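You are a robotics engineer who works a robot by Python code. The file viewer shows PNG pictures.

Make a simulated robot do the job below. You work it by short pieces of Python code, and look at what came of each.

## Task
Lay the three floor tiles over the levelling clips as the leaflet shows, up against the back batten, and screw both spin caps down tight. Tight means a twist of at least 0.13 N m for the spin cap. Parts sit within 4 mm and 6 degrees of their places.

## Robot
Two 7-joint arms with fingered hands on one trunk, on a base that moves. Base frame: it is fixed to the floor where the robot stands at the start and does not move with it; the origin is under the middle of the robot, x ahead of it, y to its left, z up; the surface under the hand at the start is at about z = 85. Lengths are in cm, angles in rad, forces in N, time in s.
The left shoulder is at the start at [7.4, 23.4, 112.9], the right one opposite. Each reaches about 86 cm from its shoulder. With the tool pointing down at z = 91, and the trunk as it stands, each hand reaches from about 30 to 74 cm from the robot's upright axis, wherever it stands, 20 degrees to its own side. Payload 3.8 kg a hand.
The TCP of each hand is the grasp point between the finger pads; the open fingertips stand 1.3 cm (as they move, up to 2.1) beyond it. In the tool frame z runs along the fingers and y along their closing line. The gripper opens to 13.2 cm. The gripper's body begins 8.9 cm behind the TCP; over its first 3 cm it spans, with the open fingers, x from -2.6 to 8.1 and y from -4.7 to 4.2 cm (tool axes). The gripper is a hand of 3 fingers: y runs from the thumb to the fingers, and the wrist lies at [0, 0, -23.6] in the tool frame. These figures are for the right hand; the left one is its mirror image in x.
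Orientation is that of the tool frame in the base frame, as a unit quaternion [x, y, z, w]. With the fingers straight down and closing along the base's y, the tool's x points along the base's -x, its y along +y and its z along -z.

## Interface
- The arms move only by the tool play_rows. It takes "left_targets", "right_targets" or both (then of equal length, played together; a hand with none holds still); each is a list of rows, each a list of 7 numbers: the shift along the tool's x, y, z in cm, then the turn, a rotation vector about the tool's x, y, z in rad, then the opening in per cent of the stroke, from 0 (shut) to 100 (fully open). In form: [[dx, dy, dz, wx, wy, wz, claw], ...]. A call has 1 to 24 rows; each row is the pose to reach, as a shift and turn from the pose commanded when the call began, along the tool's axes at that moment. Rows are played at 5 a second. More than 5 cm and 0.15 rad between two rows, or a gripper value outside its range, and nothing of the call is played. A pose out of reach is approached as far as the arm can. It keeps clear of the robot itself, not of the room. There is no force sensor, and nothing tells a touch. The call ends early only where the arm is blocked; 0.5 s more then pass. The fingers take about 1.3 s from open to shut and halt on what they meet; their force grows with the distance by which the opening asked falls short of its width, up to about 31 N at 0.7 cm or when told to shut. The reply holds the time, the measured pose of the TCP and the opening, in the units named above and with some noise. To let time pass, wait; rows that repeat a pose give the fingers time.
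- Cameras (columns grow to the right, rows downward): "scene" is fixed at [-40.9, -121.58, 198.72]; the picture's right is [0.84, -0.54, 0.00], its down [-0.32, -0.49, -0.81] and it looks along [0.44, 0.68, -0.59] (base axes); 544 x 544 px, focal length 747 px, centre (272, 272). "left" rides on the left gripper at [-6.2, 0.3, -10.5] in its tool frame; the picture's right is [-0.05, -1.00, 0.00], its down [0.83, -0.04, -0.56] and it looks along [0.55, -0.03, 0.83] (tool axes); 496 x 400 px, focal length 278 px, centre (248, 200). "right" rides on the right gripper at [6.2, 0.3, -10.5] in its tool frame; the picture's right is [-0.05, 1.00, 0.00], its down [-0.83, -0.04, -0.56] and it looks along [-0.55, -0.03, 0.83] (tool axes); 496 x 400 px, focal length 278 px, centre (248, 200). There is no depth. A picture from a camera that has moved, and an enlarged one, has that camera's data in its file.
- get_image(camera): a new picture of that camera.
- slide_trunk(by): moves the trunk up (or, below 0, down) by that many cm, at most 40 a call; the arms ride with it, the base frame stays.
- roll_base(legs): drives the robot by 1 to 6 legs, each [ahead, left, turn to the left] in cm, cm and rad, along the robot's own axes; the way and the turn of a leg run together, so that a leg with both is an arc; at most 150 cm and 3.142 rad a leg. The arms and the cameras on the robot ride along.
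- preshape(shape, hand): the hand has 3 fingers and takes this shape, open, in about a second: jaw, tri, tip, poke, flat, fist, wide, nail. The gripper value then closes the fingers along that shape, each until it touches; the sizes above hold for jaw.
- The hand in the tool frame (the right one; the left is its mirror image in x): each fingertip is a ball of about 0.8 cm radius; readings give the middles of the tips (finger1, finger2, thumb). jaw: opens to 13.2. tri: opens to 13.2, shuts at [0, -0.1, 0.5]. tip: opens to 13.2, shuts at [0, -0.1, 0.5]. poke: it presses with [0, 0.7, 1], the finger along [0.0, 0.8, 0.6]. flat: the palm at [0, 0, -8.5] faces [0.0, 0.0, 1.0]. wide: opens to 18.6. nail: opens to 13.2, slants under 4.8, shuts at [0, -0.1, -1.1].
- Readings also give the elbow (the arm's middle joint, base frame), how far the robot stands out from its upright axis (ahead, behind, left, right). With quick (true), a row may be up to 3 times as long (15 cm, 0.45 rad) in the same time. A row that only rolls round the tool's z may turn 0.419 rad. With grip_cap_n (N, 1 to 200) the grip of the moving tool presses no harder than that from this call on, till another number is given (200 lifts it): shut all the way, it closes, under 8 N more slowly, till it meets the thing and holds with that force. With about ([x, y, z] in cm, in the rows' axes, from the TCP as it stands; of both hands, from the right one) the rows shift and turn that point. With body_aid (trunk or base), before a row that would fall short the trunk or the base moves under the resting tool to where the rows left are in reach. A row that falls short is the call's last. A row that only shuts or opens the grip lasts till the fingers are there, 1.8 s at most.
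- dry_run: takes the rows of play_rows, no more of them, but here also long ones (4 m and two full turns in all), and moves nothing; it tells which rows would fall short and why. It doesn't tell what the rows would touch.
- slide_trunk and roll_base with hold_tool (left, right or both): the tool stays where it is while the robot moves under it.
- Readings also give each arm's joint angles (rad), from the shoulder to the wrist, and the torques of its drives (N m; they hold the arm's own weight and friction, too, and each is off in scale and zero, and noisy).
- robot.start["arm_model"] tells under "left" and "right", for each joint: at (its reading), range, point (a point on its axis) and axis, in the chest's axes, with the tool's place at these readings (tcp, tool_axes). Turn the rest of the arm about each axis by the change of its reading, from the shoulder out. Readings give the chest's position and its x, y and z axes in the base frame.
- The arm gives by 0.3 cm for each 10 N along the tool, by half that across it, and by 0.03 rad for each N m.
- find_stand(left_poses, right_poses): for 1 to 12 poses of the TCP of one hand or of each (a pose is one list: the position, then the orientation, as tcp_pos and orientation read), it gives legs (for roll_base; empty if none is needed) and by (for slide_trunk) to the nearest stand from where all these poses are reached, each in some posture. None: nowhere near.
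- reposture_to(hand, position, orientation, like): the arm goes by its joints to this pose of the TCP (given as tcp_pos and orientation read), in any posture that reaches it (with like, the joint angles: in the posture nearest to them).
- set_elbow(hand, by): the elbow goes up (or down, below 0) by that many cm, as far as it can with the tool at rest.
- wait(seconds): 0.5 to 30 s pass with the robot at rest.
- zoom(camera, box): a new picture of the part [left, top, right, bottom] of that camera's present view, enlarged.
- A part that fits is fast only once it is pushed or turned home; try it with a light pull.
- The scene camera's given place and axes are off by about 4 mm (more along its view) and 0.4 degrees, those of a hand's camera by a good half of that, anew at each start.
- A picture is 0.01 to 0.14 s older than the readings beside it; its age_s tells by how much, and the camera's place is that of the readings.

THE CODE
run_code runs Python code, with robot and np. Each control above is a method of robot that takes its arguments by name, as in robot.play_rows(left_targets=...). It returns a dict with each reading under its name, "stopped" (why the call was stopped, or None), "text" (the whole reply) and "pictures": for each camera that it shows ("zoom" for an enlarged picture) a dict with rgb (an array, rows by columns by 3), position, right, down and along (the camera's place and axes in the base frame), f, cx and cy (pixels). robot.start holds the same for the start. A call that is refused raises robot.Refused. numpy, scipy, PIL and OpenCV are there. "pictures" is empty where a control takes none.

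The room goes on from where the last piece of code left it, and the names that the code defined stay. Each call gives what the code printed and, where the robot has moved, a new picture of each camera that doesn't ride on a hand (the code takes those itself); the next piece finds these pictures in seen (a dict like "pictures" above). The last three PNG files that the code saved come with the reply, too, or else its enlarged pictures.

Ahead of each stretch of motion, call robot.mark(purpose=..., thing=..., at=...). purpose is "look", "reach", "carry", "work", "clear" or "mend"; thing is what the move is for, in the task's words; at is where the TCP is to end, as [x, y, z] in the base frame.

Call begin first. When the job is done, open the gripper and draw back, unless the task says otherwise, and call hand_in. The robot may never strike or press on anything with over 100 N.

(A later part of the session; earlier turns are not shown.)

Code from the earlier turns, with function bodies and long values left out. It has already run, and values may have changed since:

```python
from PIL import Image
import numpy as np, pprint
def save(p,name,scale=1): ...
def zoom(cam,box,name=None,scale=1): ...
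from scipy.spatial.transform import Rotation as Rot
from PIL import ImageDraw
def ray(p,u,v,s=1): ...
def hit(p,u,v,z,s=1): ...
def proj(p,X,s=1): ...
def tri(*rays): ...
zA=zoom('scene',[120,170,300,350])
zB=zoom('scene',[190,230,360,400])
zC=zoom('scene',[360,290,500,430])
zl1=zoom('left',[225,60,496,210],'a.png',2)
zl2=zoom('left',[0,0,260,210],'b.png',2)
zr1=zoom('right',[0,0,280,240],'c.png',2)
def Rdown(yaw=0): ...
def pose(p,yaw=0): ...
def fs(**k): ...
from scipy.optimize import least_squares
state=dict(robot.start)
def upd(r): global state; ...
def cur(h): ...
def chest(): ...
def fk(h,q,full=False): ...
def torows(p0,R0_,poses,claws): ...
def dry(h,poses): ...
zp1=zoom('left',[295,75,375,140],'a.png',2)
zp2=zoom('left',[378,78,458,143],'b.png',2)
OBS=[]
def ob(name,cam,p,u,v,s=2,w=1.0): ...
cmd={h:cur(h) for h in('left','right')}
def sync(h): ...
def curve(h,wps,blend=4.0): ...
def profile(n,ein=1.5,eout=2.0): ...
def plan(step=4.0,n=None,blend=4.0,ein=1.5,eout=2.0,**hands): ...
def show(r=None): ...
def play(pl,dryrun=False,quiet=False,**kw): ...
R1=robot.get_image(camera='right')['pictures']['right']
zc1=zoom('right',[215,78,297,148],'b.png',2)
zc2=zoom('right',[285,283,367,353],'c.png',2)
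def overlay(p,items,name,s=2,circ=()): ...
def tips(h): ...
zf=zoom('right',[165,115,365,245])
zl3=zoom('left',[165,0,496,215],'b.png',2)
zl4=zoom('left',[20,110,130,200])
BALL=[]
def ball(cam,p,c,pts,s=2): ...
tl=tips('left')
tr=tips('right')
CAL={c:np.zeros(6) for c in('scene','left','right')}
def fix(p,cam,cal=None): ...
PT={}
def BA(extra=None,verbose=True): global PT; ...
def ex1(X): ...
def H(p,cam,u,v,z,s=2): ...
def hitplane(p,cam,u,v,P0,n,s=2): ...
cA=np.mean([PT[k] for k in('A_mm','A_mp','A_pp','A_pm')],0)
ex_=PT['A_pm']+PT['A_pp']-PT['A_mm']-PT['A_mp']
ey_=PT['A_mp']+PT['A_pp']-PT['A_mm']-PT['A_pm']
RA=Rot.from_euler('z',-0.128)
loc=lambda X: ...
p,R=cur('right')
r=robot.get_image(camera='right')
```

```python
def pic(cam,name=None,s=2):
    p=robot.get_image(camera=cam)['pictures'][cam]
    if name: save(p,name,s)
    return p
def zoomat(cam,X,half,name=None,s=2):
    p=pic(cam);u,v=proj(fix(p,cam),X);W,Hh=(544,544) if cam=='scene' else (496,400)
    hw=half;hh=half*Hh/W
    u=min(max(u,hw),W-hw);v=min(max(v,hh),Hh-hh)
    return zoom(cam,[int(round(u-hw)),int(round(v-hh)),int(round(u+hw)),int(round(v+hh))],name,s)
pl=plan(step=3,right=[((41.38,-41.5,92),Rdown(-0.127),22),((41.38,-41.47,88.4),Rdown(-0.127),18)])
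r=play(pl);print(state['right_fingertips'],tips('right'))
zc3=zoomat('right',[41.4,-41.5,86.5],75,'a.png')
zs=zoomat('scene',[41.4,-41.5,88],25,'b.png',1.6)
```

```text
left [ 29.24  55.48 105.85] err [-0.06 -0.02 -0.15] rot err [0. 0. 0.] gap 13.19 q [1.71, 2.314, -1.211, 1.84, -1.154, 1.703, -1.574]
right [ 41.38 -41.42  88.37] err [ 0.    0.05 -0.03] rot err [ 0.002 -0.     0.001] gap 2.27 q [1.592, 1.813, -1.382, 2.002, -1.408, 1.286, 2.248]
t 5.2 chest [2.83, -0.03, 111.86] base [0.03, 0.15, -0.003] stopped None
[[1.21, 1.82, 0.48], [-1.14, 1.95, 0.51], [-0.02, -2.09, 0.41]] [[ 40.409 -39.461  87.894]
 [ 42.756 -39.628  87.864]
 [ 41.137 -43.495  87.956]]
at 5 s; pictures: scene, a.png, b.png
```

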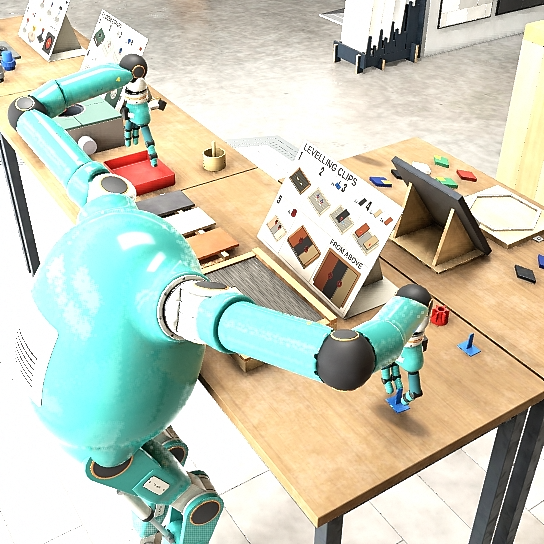

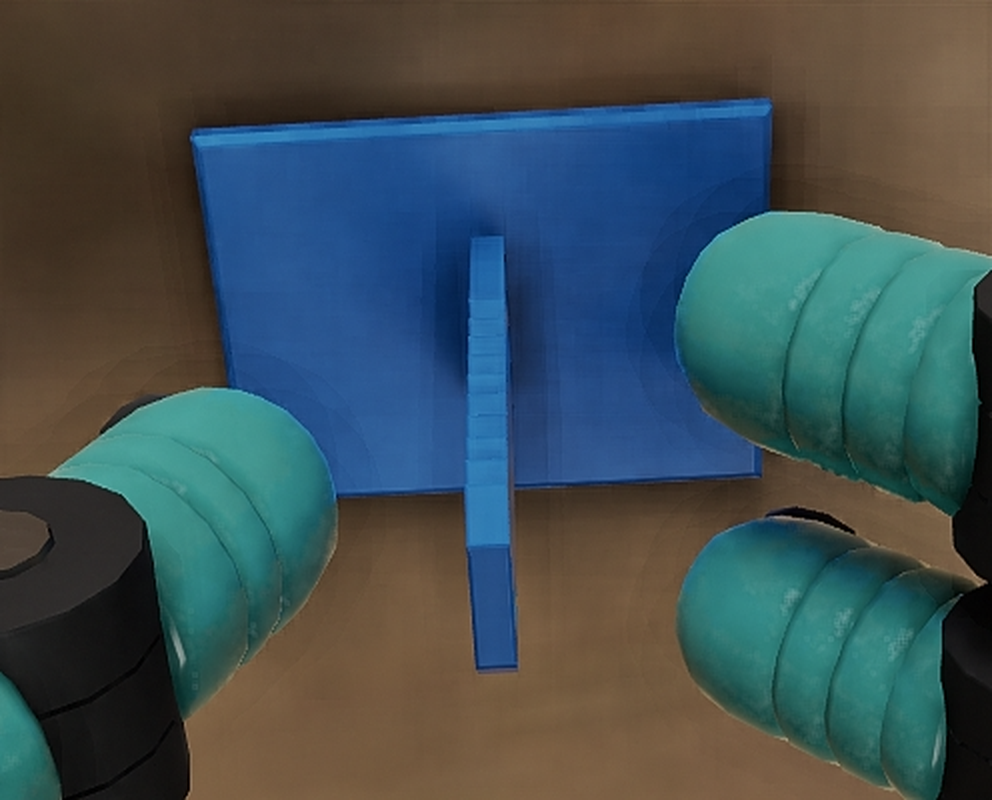

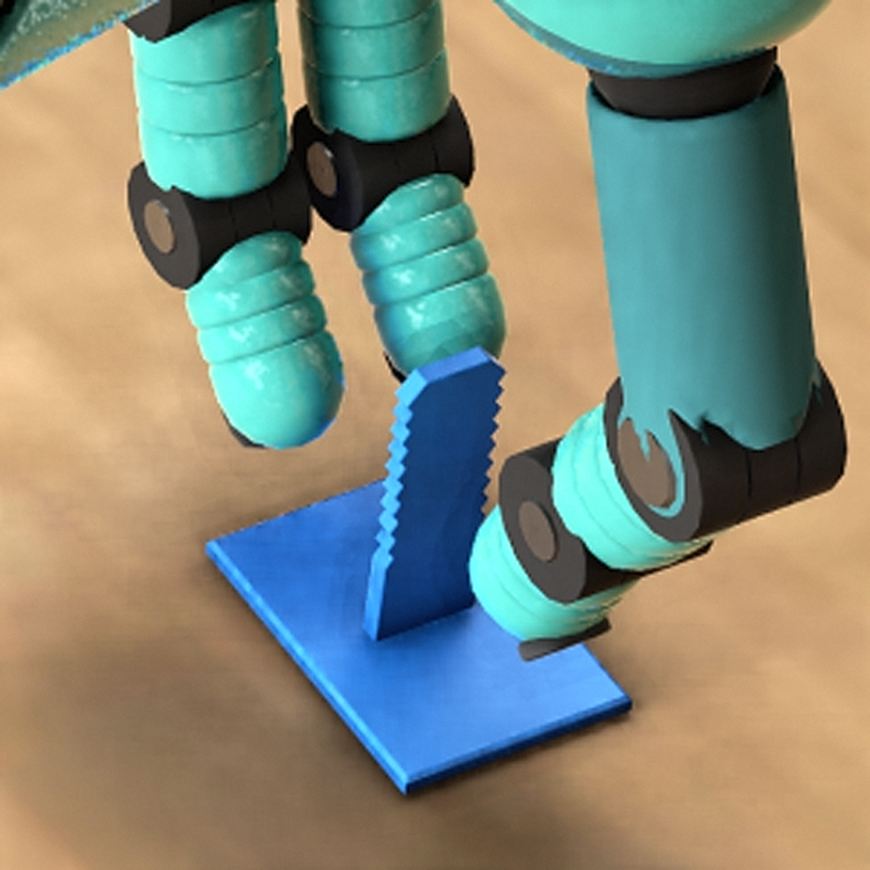

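```python
for n,q in zip(['A_mm','A_mp','A_pp'],[(191,131),(772,101),(761,477)]): ob(n,'right',zc3,*q)
ob('A_top','right',zc3,493,605)
tr=tips('right')
ball('right',zc3,tr[0],[(790,211),(735,226),(697,262),(675,320),(682,370),(712,413)])
ball('right',zc3,tr[1],[(770,517),(725,533),(690,575),(677,620),(688,665),(715,700)])
ball('right',zc3,tr[2],[(205,387),(255,395),(300,422),(330,470),(337,520),(320,585)])
for n,q in zip(['A_mp','A_mm','A_pm','A_top'],[(206,550),(407,791),(633,706),(452,361)]): ob(n,'scene',zs,*q,s=1.6)
BA(ex1)
cA=np.mean([PT[k] for k in('A_mm','A_mp','A_pp','A_pm')],0)
p,R=cur('right');print('clip in tool',R.inv().apply(cA-p),R.inv().apply(PT['A_top']-p))
def grip(h,c,n=1,**kw):
    r=play({h:[(cmd[h][0],cmd[h][1],c)]*n},**kw);print(state[h+'_fingertips']);return r
if np.abs(R.inv().apply(cA-p)[:2]).max()<0.2:
    r=grip('right',0,grip_cap_n=10)
    zc4=zoomat('right',[41.4,-41.5,86.5],75,'a.png')
    zs=zoomat('scene',[41.4,-41.5,88],25,'b.png',1.6)
```

```text
rms 0.4420282462574516 max 2.090712057856377 ball r 0.7842135026311273
scene [ 0.005 -0.036  0.044] [ 0.478 -0.189 -0.068]
left [0.502 0.174 0.291] [-0.114 -0.09  -0.028]
right [-0.154  0.066 -0.034] [ 0.022 -0.092  0.075]
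red_fr [16.864 24.717 87.625]
A_mm [ 39.419 -43.569  85.012]
A_mp [ 39.991 -39.164  84.981]
A_pp [ 43.192 -39.575  85.027]
A_pm [ 42.622 -43.96   85.012]
A_top [ 41.282 -41.549  89.405]
B_mm [ 64.843 -38.976  85.001]
B_mp [ 64.798 -34.577  85.008]
B_pp [ 68.103 -34.543  85.025]
B_pm [ 68.137 -38.935  85.019]
B_top [ 66.444 -36.751  89.396]
cap1 [ 54.813 -22.549  88.349]
cap2 [ 67.768 -25.462  88.35 ]
batB_or [ 44.193 -15.934  89.426]
batB_ir [ 42.24  -15.962  89.428]
batR_fo [ 19.067 -16.277  89.222]
batR_fi [ 18.978 -14.39   89.22 ]
railB_br [37.472 22.958 87.257]
railB_fr [36.134 23.039 87.234]
leaf_base [ 67.603 -13.804  85.063]
beige_fr [16.755 37.635 87.616]
clip in tool [ 0.055 -0.162  3.362] [ 0.082 -0.138 -1.035]
left [ 29.25  55.48 105.84] err [-0.05 -0.02 -0.16] rot err [0. 0. 0.] gap 13.19 q [1.71, 2.314, -1.211, 1.84, -1.154, 1.703, -1.574]
right [ 41.37 -41.42  88.41] err [-0.01  0.05  0.01] rot err [ 0.002 -0.     0.001] gap 0.01 q [1.593, 1.813, -1.382, 2.002, -1.408, 1.288, 2.248]
t 6.9 chest [2.83, -0.03, 111.86] base [0.03, 0.15, -0.003] stopped None
[[1.18, 0.62, 0.44], [-1.22, 0.3, 0.37], [-0.01, -0.55, 0.28]]
at 7 s; pictures: scene, a.png, b.png
```

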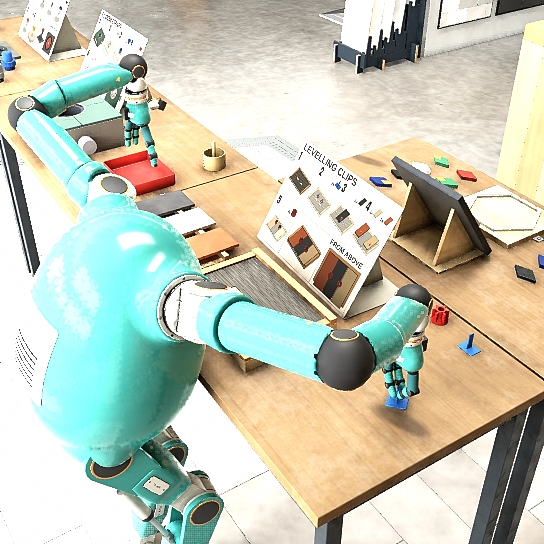

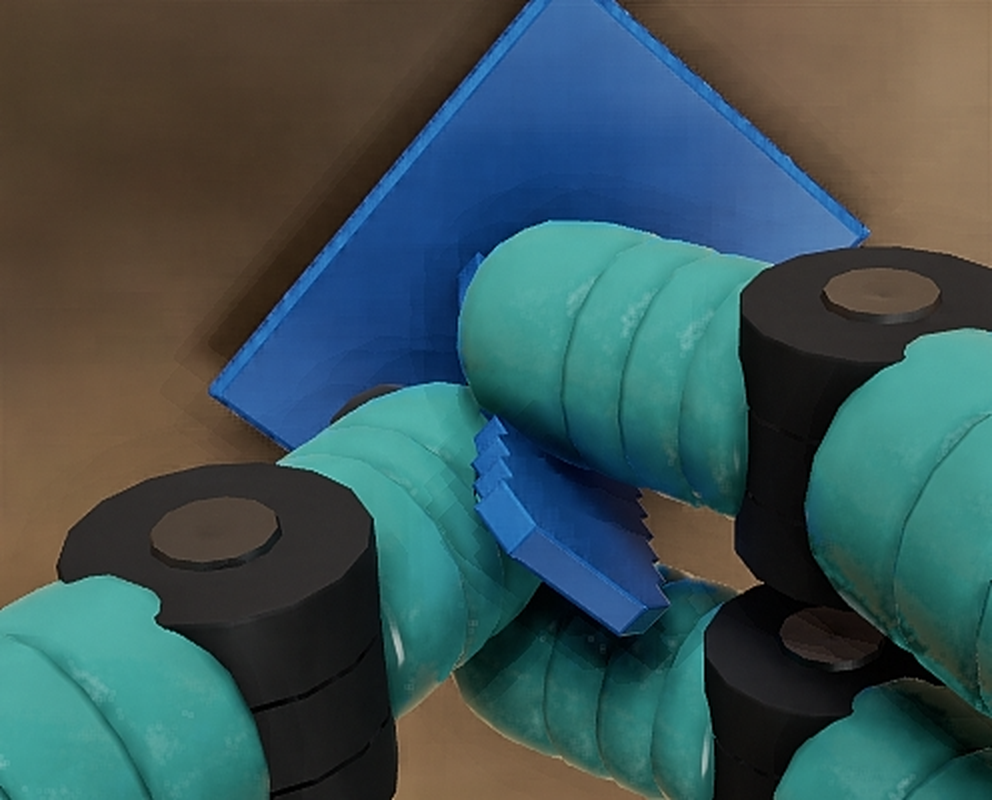

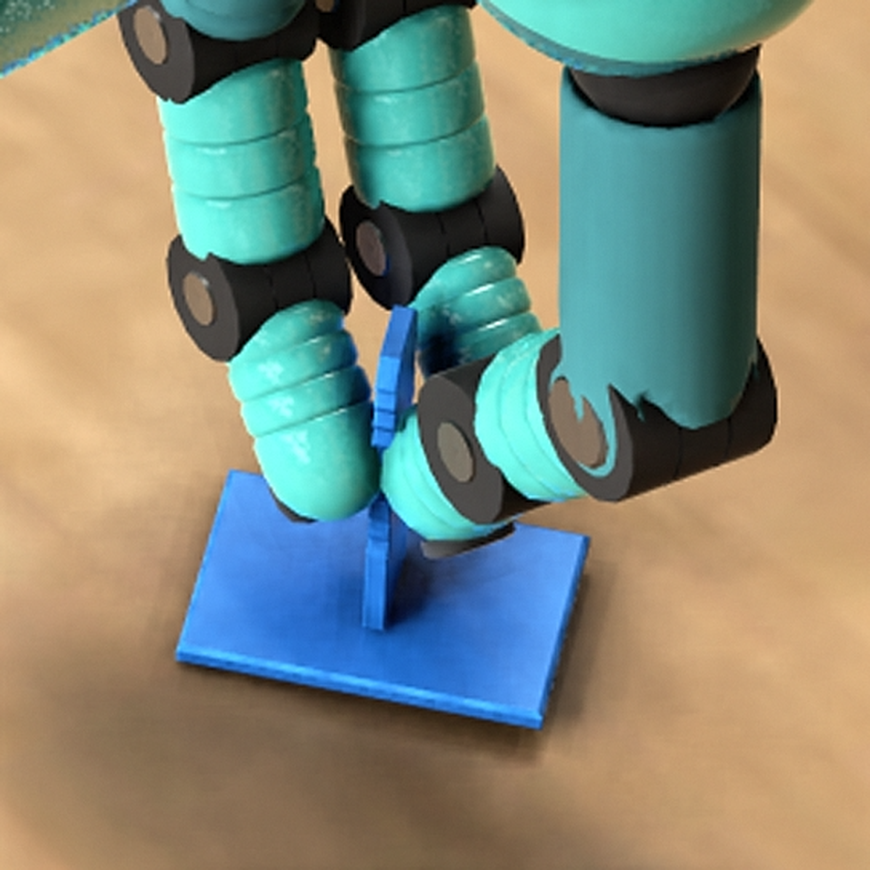

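```python
def fitpose(obs,p0,R0_,prior=None):
    """obs: (picture,cam,model point,u,v,s)"""
    def res(x):
        R=Rot.from_rotvec(x[3:])*R0_;r=[]
        for p,cam,X,u,v,s in obs:
            q=fix(p,cam);W=p0+x[:3]+R.apply(X);D=np.linalg.norm(W-q['position'])
            r+=list((proj(q,W)-[u/s,v/s])/q['f']*D*(0.5 if cam=='scene' else 1))
        if prior is not None: r+=list(x*np.array(prior))
        return r
    s=least_squares(res,np.zeros(6));print('fit rms',np.sqrt(np.mean(s.fun**2)))
    return p0+s.x[:3],Rot.from_rotvec(s.x[3:])*R0_
CM=dict(mm=[-1.61,-2.21,0.1],mp=[-1.61,2.21,0.1],pp=[1.61,2.21,0.1],pm=[1.61,-2.21,0.1],top=[0,0,4.4],t_mm=[-0.45,-0.13,4.4],t_mp=[-0.45,0.13,4.4],t_pp=[0.45,0.13,4.4],t_pm=[0.45,-0.13,4.4])
o=[(zs,'scene',CM[k],*q,1.6) for k,q in dict(mp=(177,657),mm=(541,724),pm=(589,537),pp=(230,471),top=(401,331)).items()]
o+=[(zc4,'right',CM[k],*q,2) for k,q in dict(mm=(209,392),pp=(870,235),t_mm=(511,556),t_mp=(536,526)).items()]
pc,Rc=fitpose(o,np.array([41.3,-41.5,85]),Rot.from_euler('z',0.65))
print(pc,Rc.as_euler('zyx',degrees=True))
def clipwire(pc,Rc):
    f=[CM[k] for k in('mm','mp','pp','pm','mm')]
    st=[[-0.7,0,0.2],[-0.7,0,4.1],[-0.45,0,4.4],[0.45,0,4.4],[0.7,0,4.1],[0.7,0,0.2],[-0.7,0,0.2]]
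    return [(pc+Rc.apply(f),'red'),(pc+Rc.apply(st),'yellow')]
overlay(fix(zc4,'right'),clipwire(pc,Rc),'a.png')
p,R=cur('right');hold=(R.inv().apply(pc-p),R.inv()*Rc);print(hold[0],hold[1].as_rotvec())
for zb in (88,88.3,88.6):
    print(zb,[H(zp1,'left',*q,zb)[:2] for q in[(303,223),(758,246),(674,577),(245,556)]],[H(zp2,'left',*q,zb)[:2] for q in[(302,238),(749,261),(614,586),(191,566)]])
```

```text
fit rms 0.011766770756603163
[ 41.363 -41.186  85.061] [38.982 -1.764 -2.769]
[0.036 0.225 3.35 ] [1.227 2.874 0.089]
88 [array([30.912,  8.421]), array([30.93,  3.78]), array([27.536,  3.763]), array([27.522,  8.376])] [array([30.951, -2.037]), array([30.966, -6.673]), array([27.579, -6.692]), array([27.558, -2.073])]
88.3 [array([30.976,  8.498]), array([30.994,  3.896]), array([27.628,  3.879]), array([27.615,  8.454])] [array([31.015, -1.872]), array([31.03, -6.47]), array([27.671, -6.488]), array([27.65 , -1.908])]
88.6 [array([31.04 ,  8.575]), array([31.058,  4.012]), array([27.72 ,  3.995]), array([27.707,  8.531])] [array([31.079, -1.708]), array([31.093, -6.267]), array([27.763, -6.285]), array([27.742, -1.743])]
at 7 s; pictures: a.png
```

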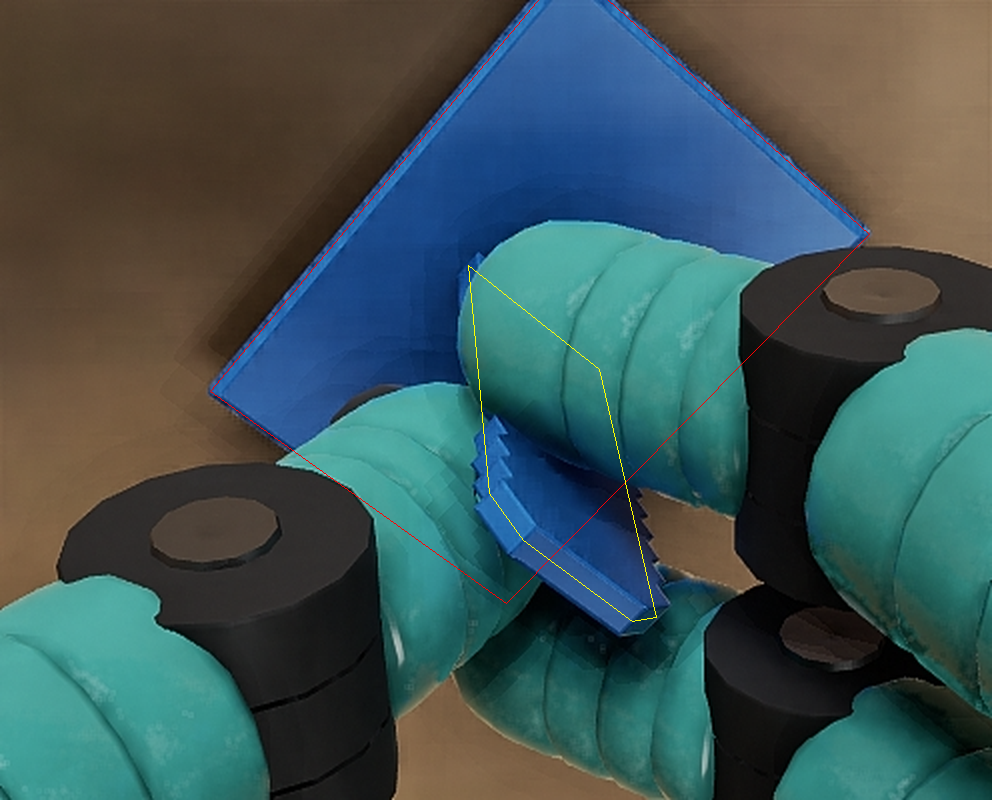

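```python
def handfor(hold,po,Ro):
    R=Ro*hold[1].inv();return np.array(po)-R.apply(hold[0]),R
pt,Rt=handfor(hold,[29.3,6.2,90.6],Rot.from_euler('z',np.pi+0.003))
print(pt,(Rt*Rdown().inv()).as_euler('zyx',degrees=True))
c0=cmd['right']
wps=[(c0[0]+[0,0,8.5],c0[1],0),((32.5,-14,98),Rdown(1.45),0),(pt+[0,0,4],Rt,0),(pt,Rt,0)]
pl=plan(step=4.2,right=wps);r=play(pl,dryrun=True)
if r['text'].startswith('every'):
    robot.mark(purpose='carry',thing='levelling clip',at=[29.3,6.2,91.4])
    r=play(pl);print(state['right_fingertips'])
    R2=pic('right','r.png')
    zc5=zoomat('right',[29.3,6.2,89.5],90,'a.png')
    zs=zoomat('scene',[29.3,6.2,90],35,'b.png',1.6)
```

```text
[29.462  6.577 93.932] [133.934   0.44   -3.347]
23 rows; every row is in reach
right fingertips at the last pose, as now bent (base frame): [[29.9, 5.3, 93.4], [28.5, 7.3, 93.4], [29.9, 7.0, 93.5]]
left [ 29.25  55.48 105.85] err [-0.05 -0.02 -0.15] rot err [0. 0. 0.] gap 13.19 q [1.742, 2.316, -1.215, 1.836, -1.159, 1.724, -1.571]
right [29.41  6.73 93.98] err [-0.052  0.153  0.048] rot err [ 0.002 -0.001 -0.006] gap 0.01 q [2.121, 0.452, -1.292, 1.991, -1.365, 1.566, 1.236]
t 11.9 chest [2.81, 0.03, 111.37] base [0.03, 0.15, -0.003] stopped None
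[[1.13, 0.46, 0.58], [-1.18, 0.22, 0.37], [-0.01, -0.55, 0.28]]
at 12 s; pictures: scene, r.png, a.png, b.png
```

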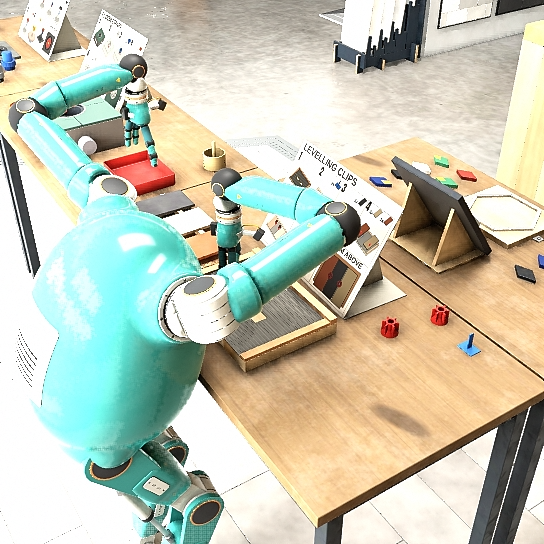

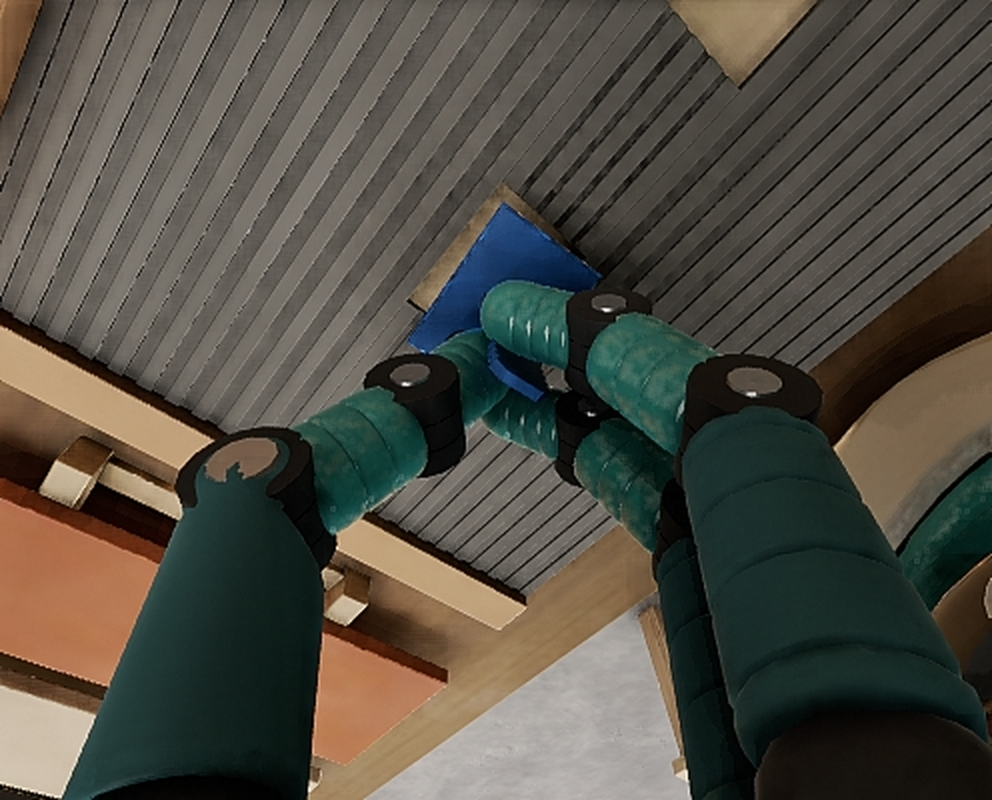

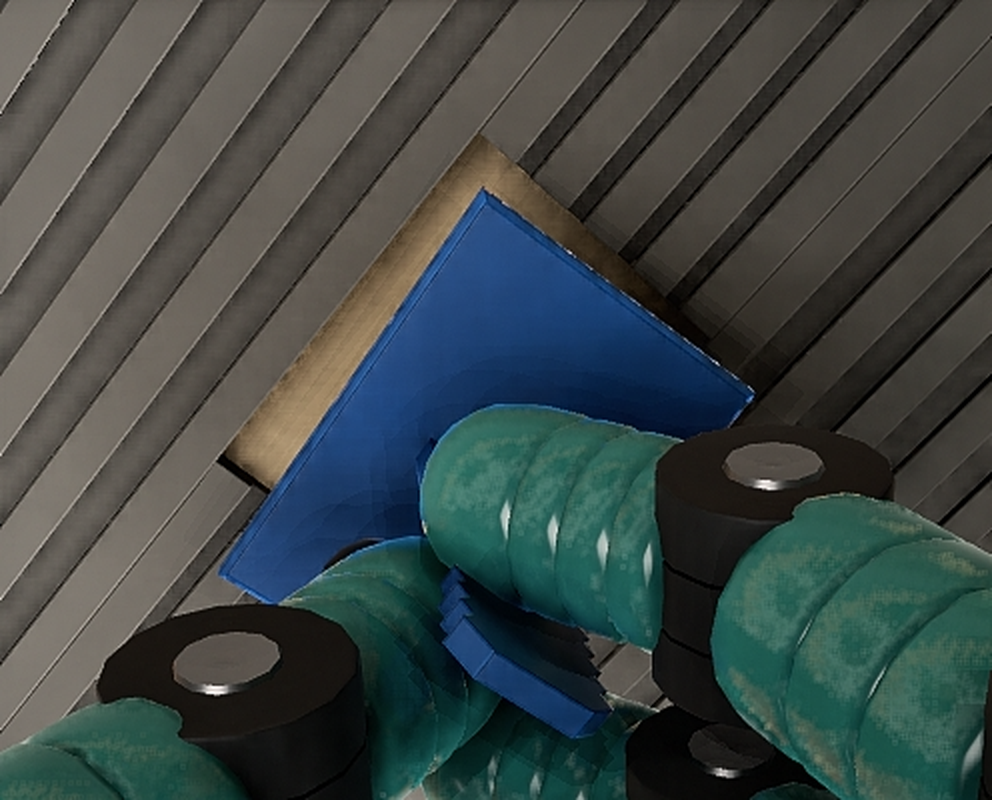

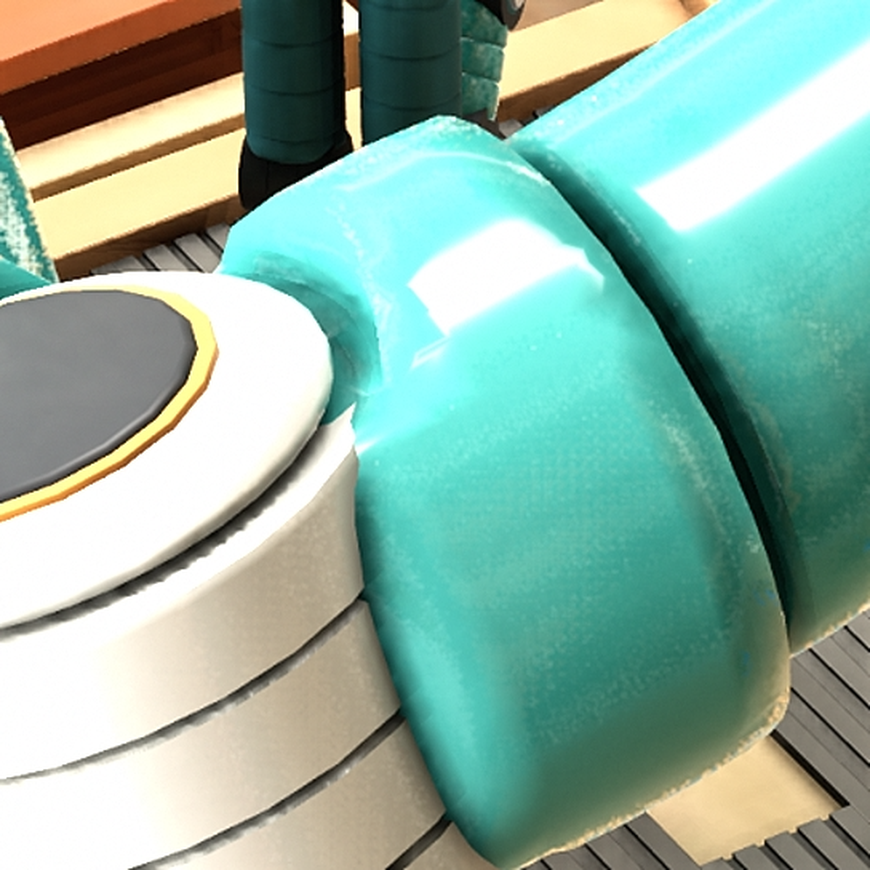

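```python
zr2=zoom('right',[150,265,280,370],'a.png',2)
zr3=zoom('right',[0,190,110,280],'b.png',2)
zr4=zoom('right',[320,0,420,80],'c.png',2)
```

```text
at 12 s; pictures: a.png, b.png, c.png
```

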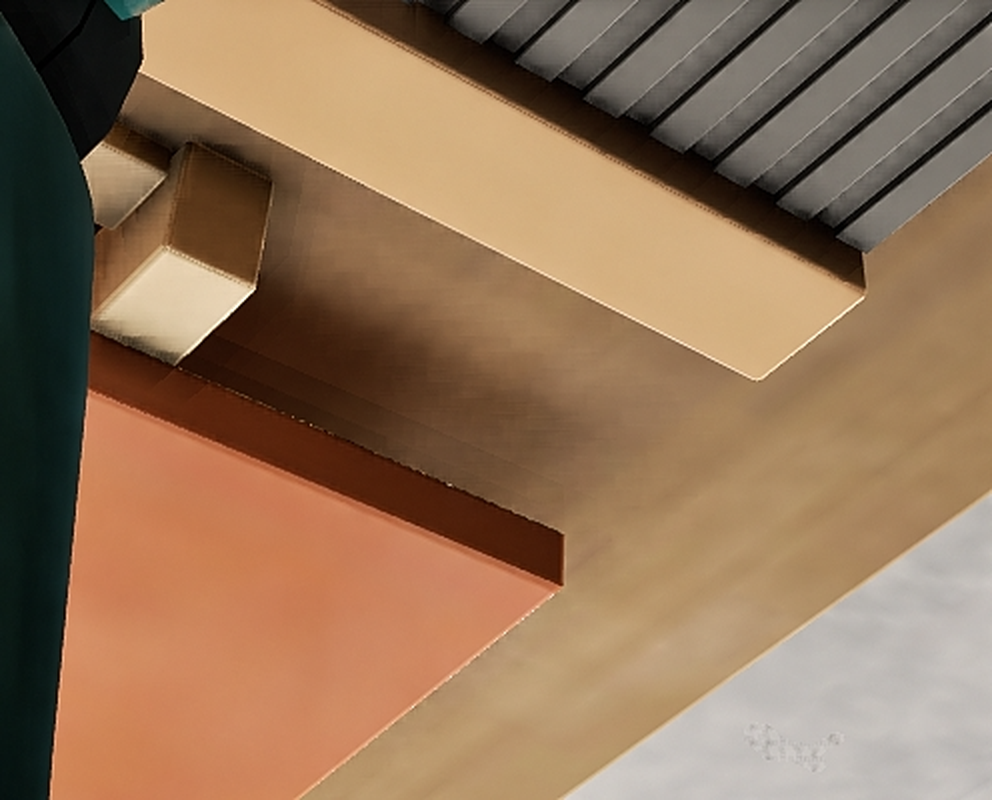

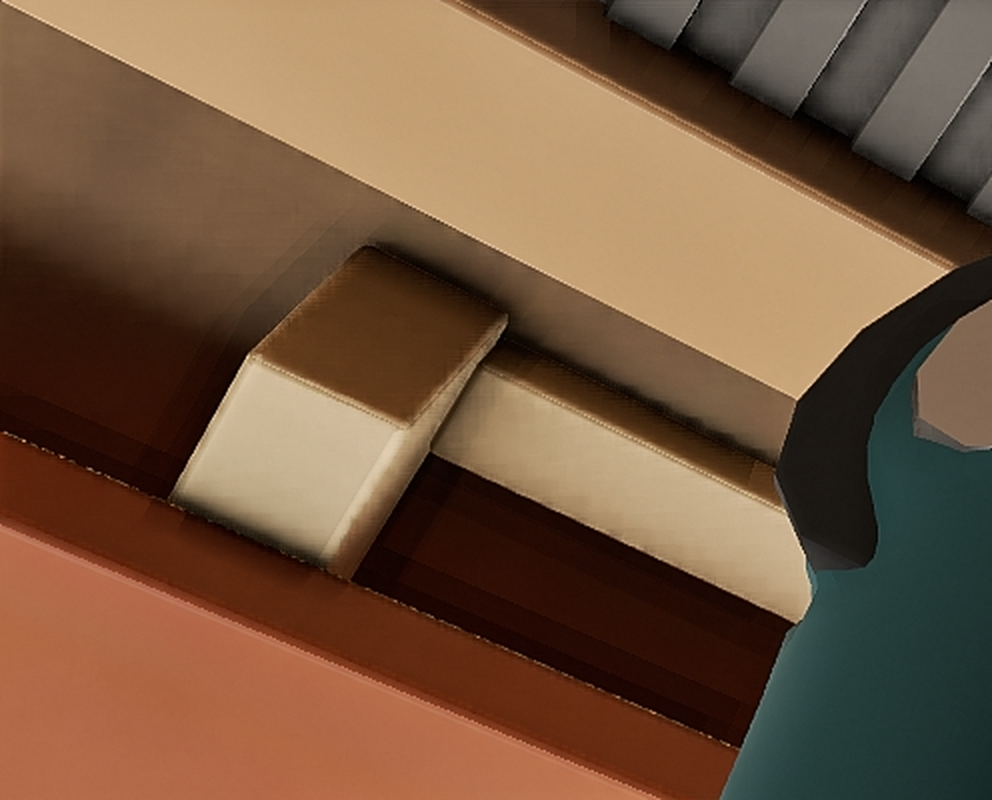

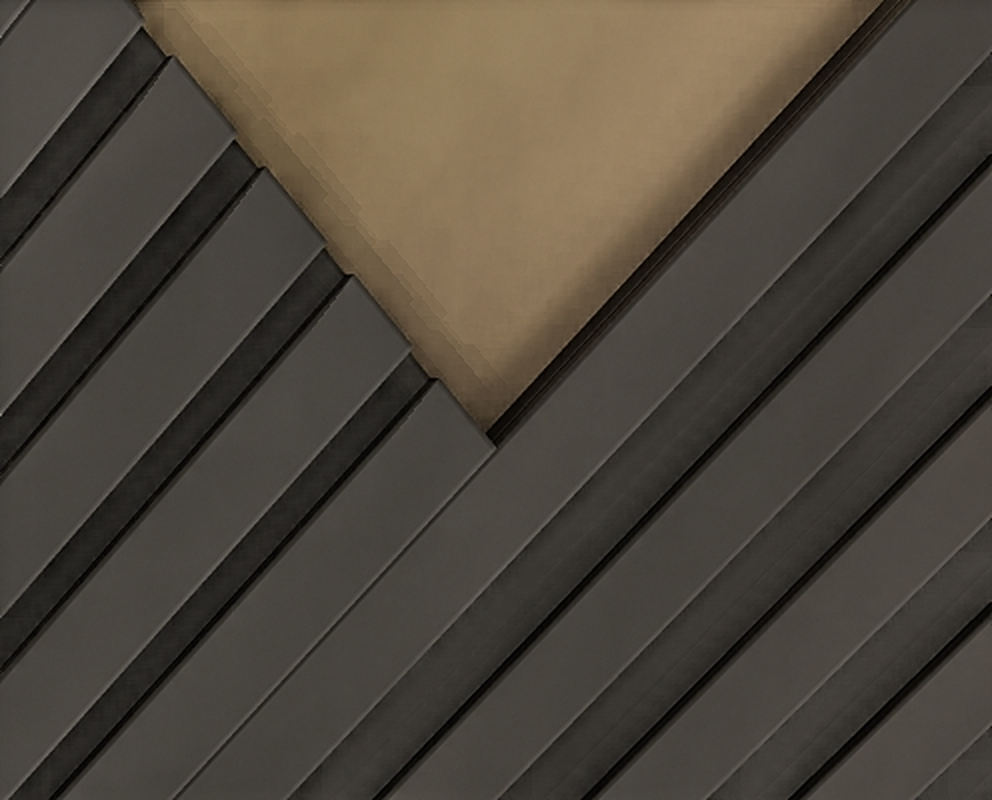

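```python
ob('p1_br','right',zc5,480,133);ob('p1_bl','right',zc5,218,459);ob('p2_fl','right',zr4,497,447)
ob('batL_fi','right',zr2,866,296);ob('batL_fo','right',zr2,758,381);ob('red_fr','right',zr2,563,587);ob('railF_fr','right',zr2,256,289);ob('railF_br','right',zr2,165,248)
ob('railB_br','right',zr3,250,355);ob('railB_fr','right',zr3,406,430)
ob('p2_br','scene',zs,850,803,1.6)
def ex2(X):
    r=ex1(X);pk=[X[n][2] for n in X if n[:3] in('p1_','p2_')];m=np.mean(pk);r+=[(z-m)/0.03 for z in pk]
    b=[X[n][2] for n in X if n[:4] in('batL','batR')];m=np.mean(b);r+=[(z-m)/0.03 for z in b]
    b=[X[n][2] for n in X if n[:4]=='rail'];m=np.mean(b);r+=[(z-m)/0.03 for z in b]
    return r
BA(ex2)
zb=np.mean([PT[n][2] for n in PT if n[:3] in('p1_','p2_')]);print('bed',zb)
P1=np.array([H(zp1,'left',*q,zb) for q in[(303,223),(758,246),(674,577),(245,556)]]);P2=np.array([H(zp2,'left',*q,zb) for q in[(302,238),(749,261),(614,586),(191,566)]])
print(P1,P1.mean(0),P2,P2.mean(0))
print('right cam only',H(zc5,'right',480,133,zb),H(zc5,'right',218,459,zb),H(zr4,'right',497,447,zb))
def zline(p,cam,u,v,X,s=2):
    o,d=ray(fix(p,cam),u,v,s);t=((np.array(X[:2])-o[:2])@d[:2])/(d[:2]@d[:2]);return o+d*t
print('tile bottom',zline(zr2,'right',563,533,PT['red_fr']),'bed at batten',zline(zr2,'right',864,252,PT['batL_fi']),'rail foot',zline(zr2,'right',272,181,PT['railF_fr']),zline(zr3,'right',365,244,PT['railB_br']),'pocket floor',zline(zr4,'right',487,430,PT['p2_fl']))
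p,R=cur('right')
o=[(zc5,'right',CM[k],*q,2) for k,q in dict(mm=(219,574),mp=(484,187),pp=(755,398),t_mm=(471,677),t_mp=(495,652),t_pm=(585,739),t_pp=(610,711)).items()]
pc,Rc=fitpose(o,p+R.apply(hold[0]),R*hold[1]);print(pc,Rc.as_euler('zyx',degrees=True))
overlay(fix(zc5,'right'),clipwire(pc,Rc)+[(np.r_[P1,P1[:1]],'lime')],'a.png')
hold=(R.inv().apply(pc-p),R.inv()*Rc);print(hold[0])
```

```text
rms 0.5481032502187843 max 2.241839437357472 ball r 0.7647124415463925
scene [ 0.007 -0.37  -0.058] [ 0.415 -0.248 -0.045]
left [0.538 0.151 0.152] [-0.221 -0.524 -0.203]
right [-0.134  0.06  -0.29 ] [ 0.089 -0.067  0.115]
p1_bl [31.045  8.835 88.631]
p1_br [31.06   4.3   88.635]
p2_br [31.092 -5.955 88.62 ]
p2_fl [27.758 -1.437 88.63 ]
batL_fo [18.881 18.685 89.2  ]
batL_fi [18.909 16.757 89.207]
red_fr [16.87  25.072 87.811]
railF_fr [23.193 23.318 87.118]
railF_br [24.548 23.314 87.126]
A_mm [ 39.253 -43.505  85.237]
A_mp [ 39.821 -39.105  85.208]
A_pp [ 43.018 -39.517  85.253]
A_pm [ 42.45  -43.896  85.236]
A_top [ 41.114 -41.49   89.631]
B_mm [ 64.625 -38.926  85.224]
B_mp [ 64.586 -34.53   85.229]
B_pp [ 67.882 -34.499  85.247]
B_pm [ 67.91  -38.887  85.242]
B_top [ 66.216 -36.709  89.62 ]
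cap1 [ 54.621 -22.493  88.553]
cap2 [ 67.558 -25.407  88.555]
batB_or [ 44.01  -15.88   89.637]
batB_ir [ 42.057 -15.907  89.639]
batR_fo [ 19.058 -15.943  89.194]
batR_fi [ 18.964 -14.064  89.193]
railB_br [37.455 23.353 87.141]
railB_fr [36.118 23.379 87.137]
leaf_base [ 67.393 -13.752  85.259]
beige_fr [16.807 37.965 87.806]
bed 88.62916422578425
[[31.038  8.831 88.629]
 [31.056  4.279 88.629]
 [27.717  4.265 88.629]
 [27.7    8.791 88.629]] [29.378  6.542 88.629] [[31.076 -1.413 88.629]
 [31.091 -5.941 88.629]
 [27.767 -5.958 88.629]
 [27.743 -1.448 88.629]] [29.419 -3.69  88.629]
right cam only [31.06   4.316 88.629] [31.053  8.839 88.629] [27.767 -1.433 88.629]
tile bottom [16.897 25.091 87.044] bed at batten [18.898 16.745 88.615] rail foot [23.241 23.342 85.368] [37.446 23.355 85.468] pocket floor [27.802 -1.497 88.425]
fit rms 0.034133769827209524
[29.344  6.466 91.175] [-175.789   -0.573    3.319]
[0.045 0.108 2.816]
at 12 s; pictures: a.png
```

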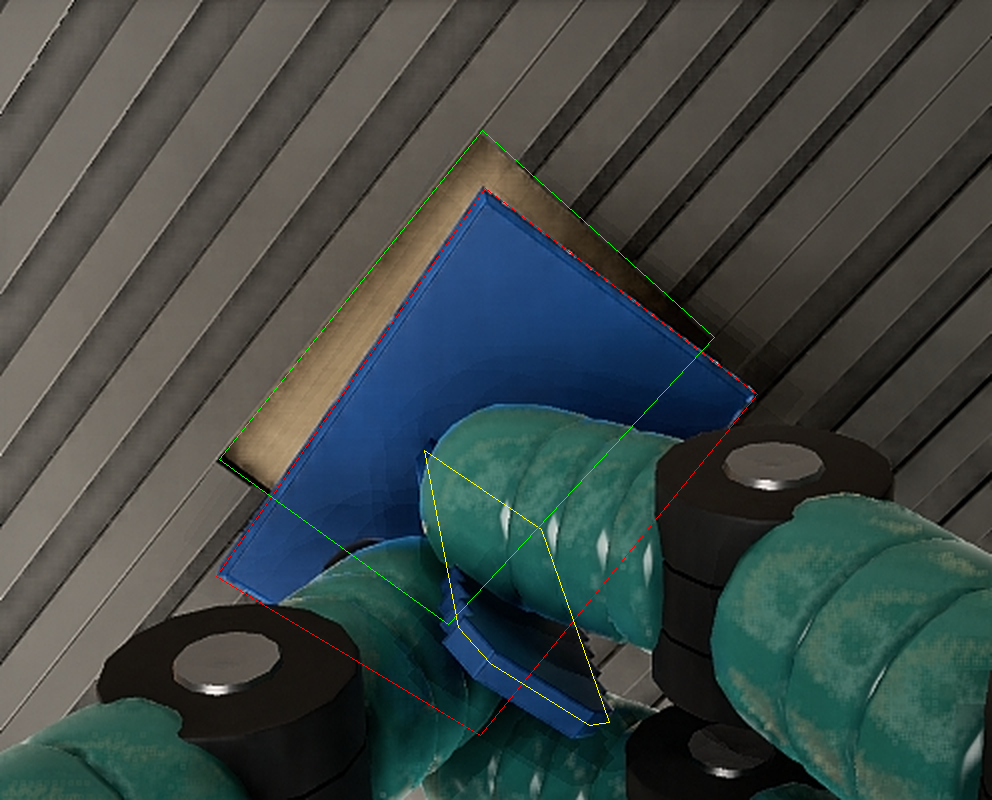

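```python
za=zoom('right',[222,150,302,215],'a.png',2)
zb_=zoom('right',[195,85,315,182],'b.png',2)
```

```text
at 12 s; pictures: a.png, b.png
```

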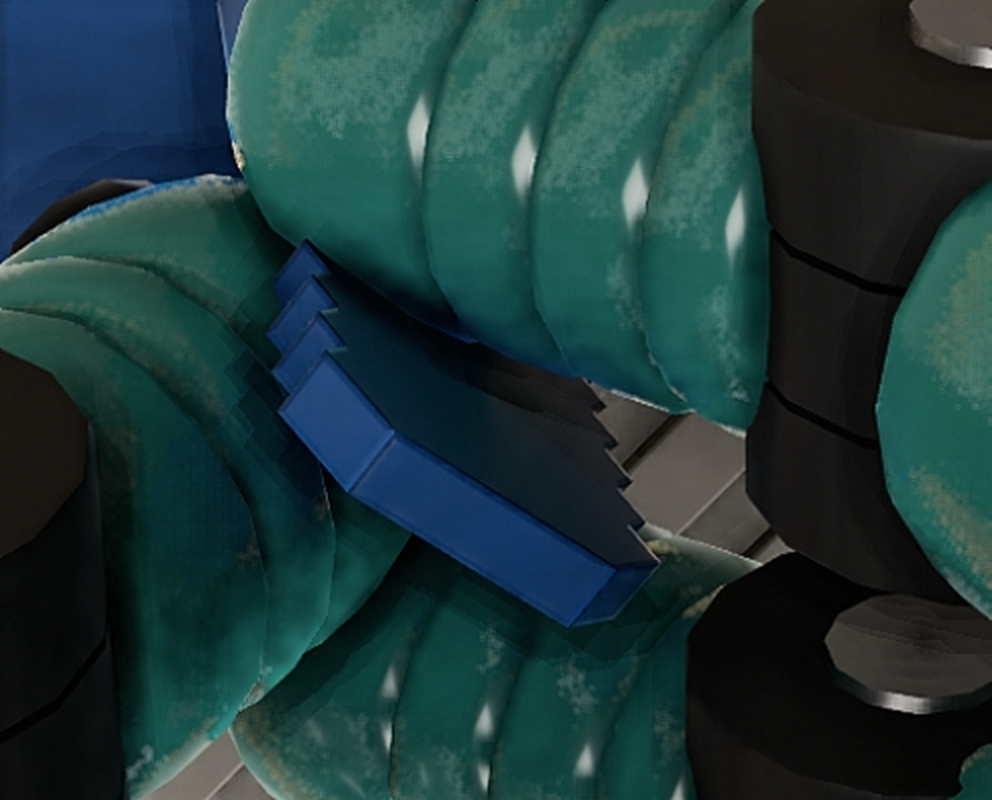

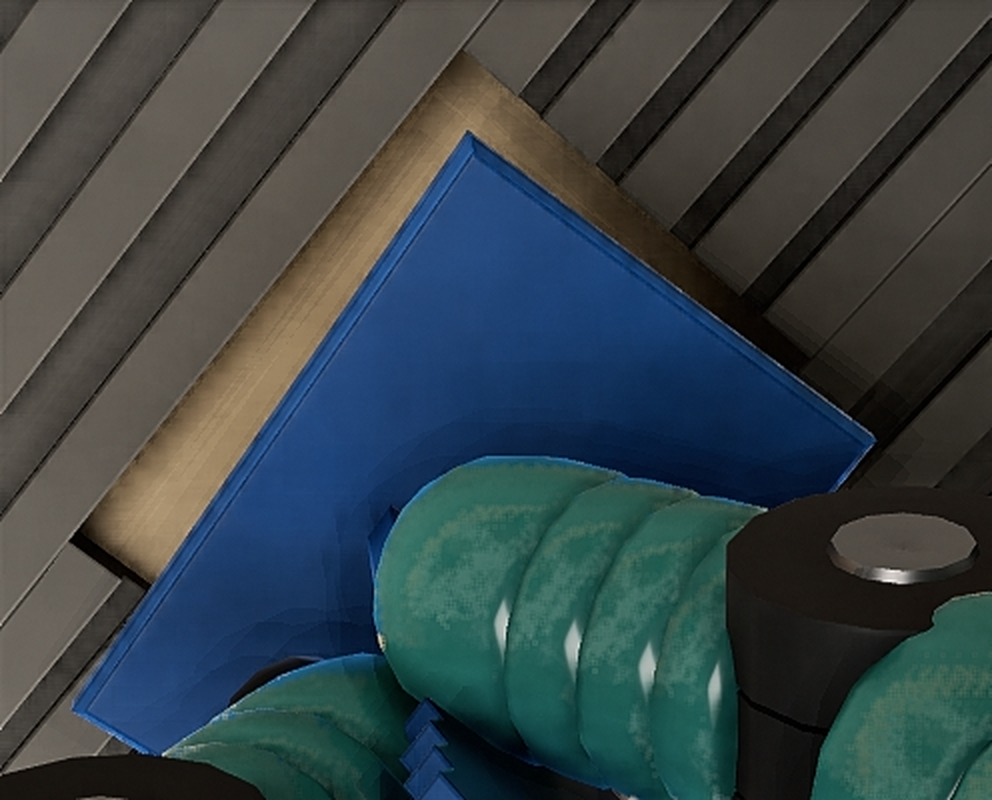

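```python
def clipobs(zfoot,foot,ztop,top):
    M=dict(mm=[-1.6,-2.2,0.08],mp=[-1.6,2.2,0.0],pp=[1.6,2.2,0.08],pm=[1.6,-2.2,0.08],b_mp=[-0.7,0.13,0.2],b_mm=[-0.7,-0.13,0.2],
           t_mm=[-0.45,-0.13,4.45],t_mp=[-0.45,0.13,4.45],t_pm=[0.45,-0.13,4.45],t_pp=[0.45,0.13,4.45],c_mm=[-0.7,-0.13,4.2],c_mp=[-0.7,0.13,4.2],c_pp=[0.7,0.13,4.2],c_pm=[0.7,-0.13,4.2])
    return [(zfoot,'right',M[k],*q,2) for k,q in foot.items()]+[(ztop,'right',M[k],*q,2) for k,q in top.items()]
o=clipobs(zb_,dict(mm=(73,710),mp=(468,129),pp=(876,439),b_mp=(394,505),b_mm=(368,535)),za,dict(t_mm=(349,490),t_mp=(393,431),t_pm=(569,628),t_pp=(617,570),c_mm=(279,412),c_mp=(326,352),c_pp=(660,563)))
pc,Rc=fitpose(o,pc,Rc);print(pc,Rc.as_euler('zyx',degrees=True))
p,R=cur('right');hold=(R.inv().apply(pc-p),R.inv()*Rc);print(hold[0])
print(H(zb_,'right',463,48,zb),H(zb_,'right',68,540,zb))
```

```text
fit rms 0.0093135026008793
[29.345  6.458 91.134] [-175.561   -0.036    2.913]
[0.05  0.111 2.857]
[31.071  4.31  88.629] [31.063  8.871 88.629]
at 12 s; pictures: none, as the robot has not moved
```

```python
Rclip=Rot.from_euler('z',np.pi+0.004)
pt,Rt=handfor(hold,[29.40,6.55,89.0],Rclip)
r=play(plan(n=4,right=[(pt,Rt,0)]));print(state['right_fingertips'])
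za=zoom('right',[222,150,302,215],'a.png',2)
zb_=zoom('right',[195,85,315,182],None,2)
p,R=cur('right');P1r=P1+[0.02,0.04,0]
overlay(fix(zb_,'right'),clipwire(p+R.apply(hold[0]),R*hold[1])[:1]+[(np.r_[P1r,P1r[:1]],'lime')],'b.png')
```

```text
left [ 29.25  55.47 105.85] err [-0.05 -0.03 -0.15] rot err [0. 0. 0.] gap 13.19 q [1.742, 2.316, -1.215, 1.836, -1.159, 1.724, -1.571]
right [29.32  7.13 91.98] err [-0.177  0.17   0.151] rot err [-0.    -0.    -0.002] gap 0.01 q [2.11, 0.405, -1.344, 1.948, -1.379, 1.567, 1.304]
t 13.2 chest [2.81, 0.02, 111.38] base [0.03, 0.15, -0.003] stopped None
[[1.13, 0.46, 0.58], [-1.18, 0.22, 0.37], [-0.01, -0.55, 0.28]]
at 13 s; pictures: scene, a.png, b.png
```

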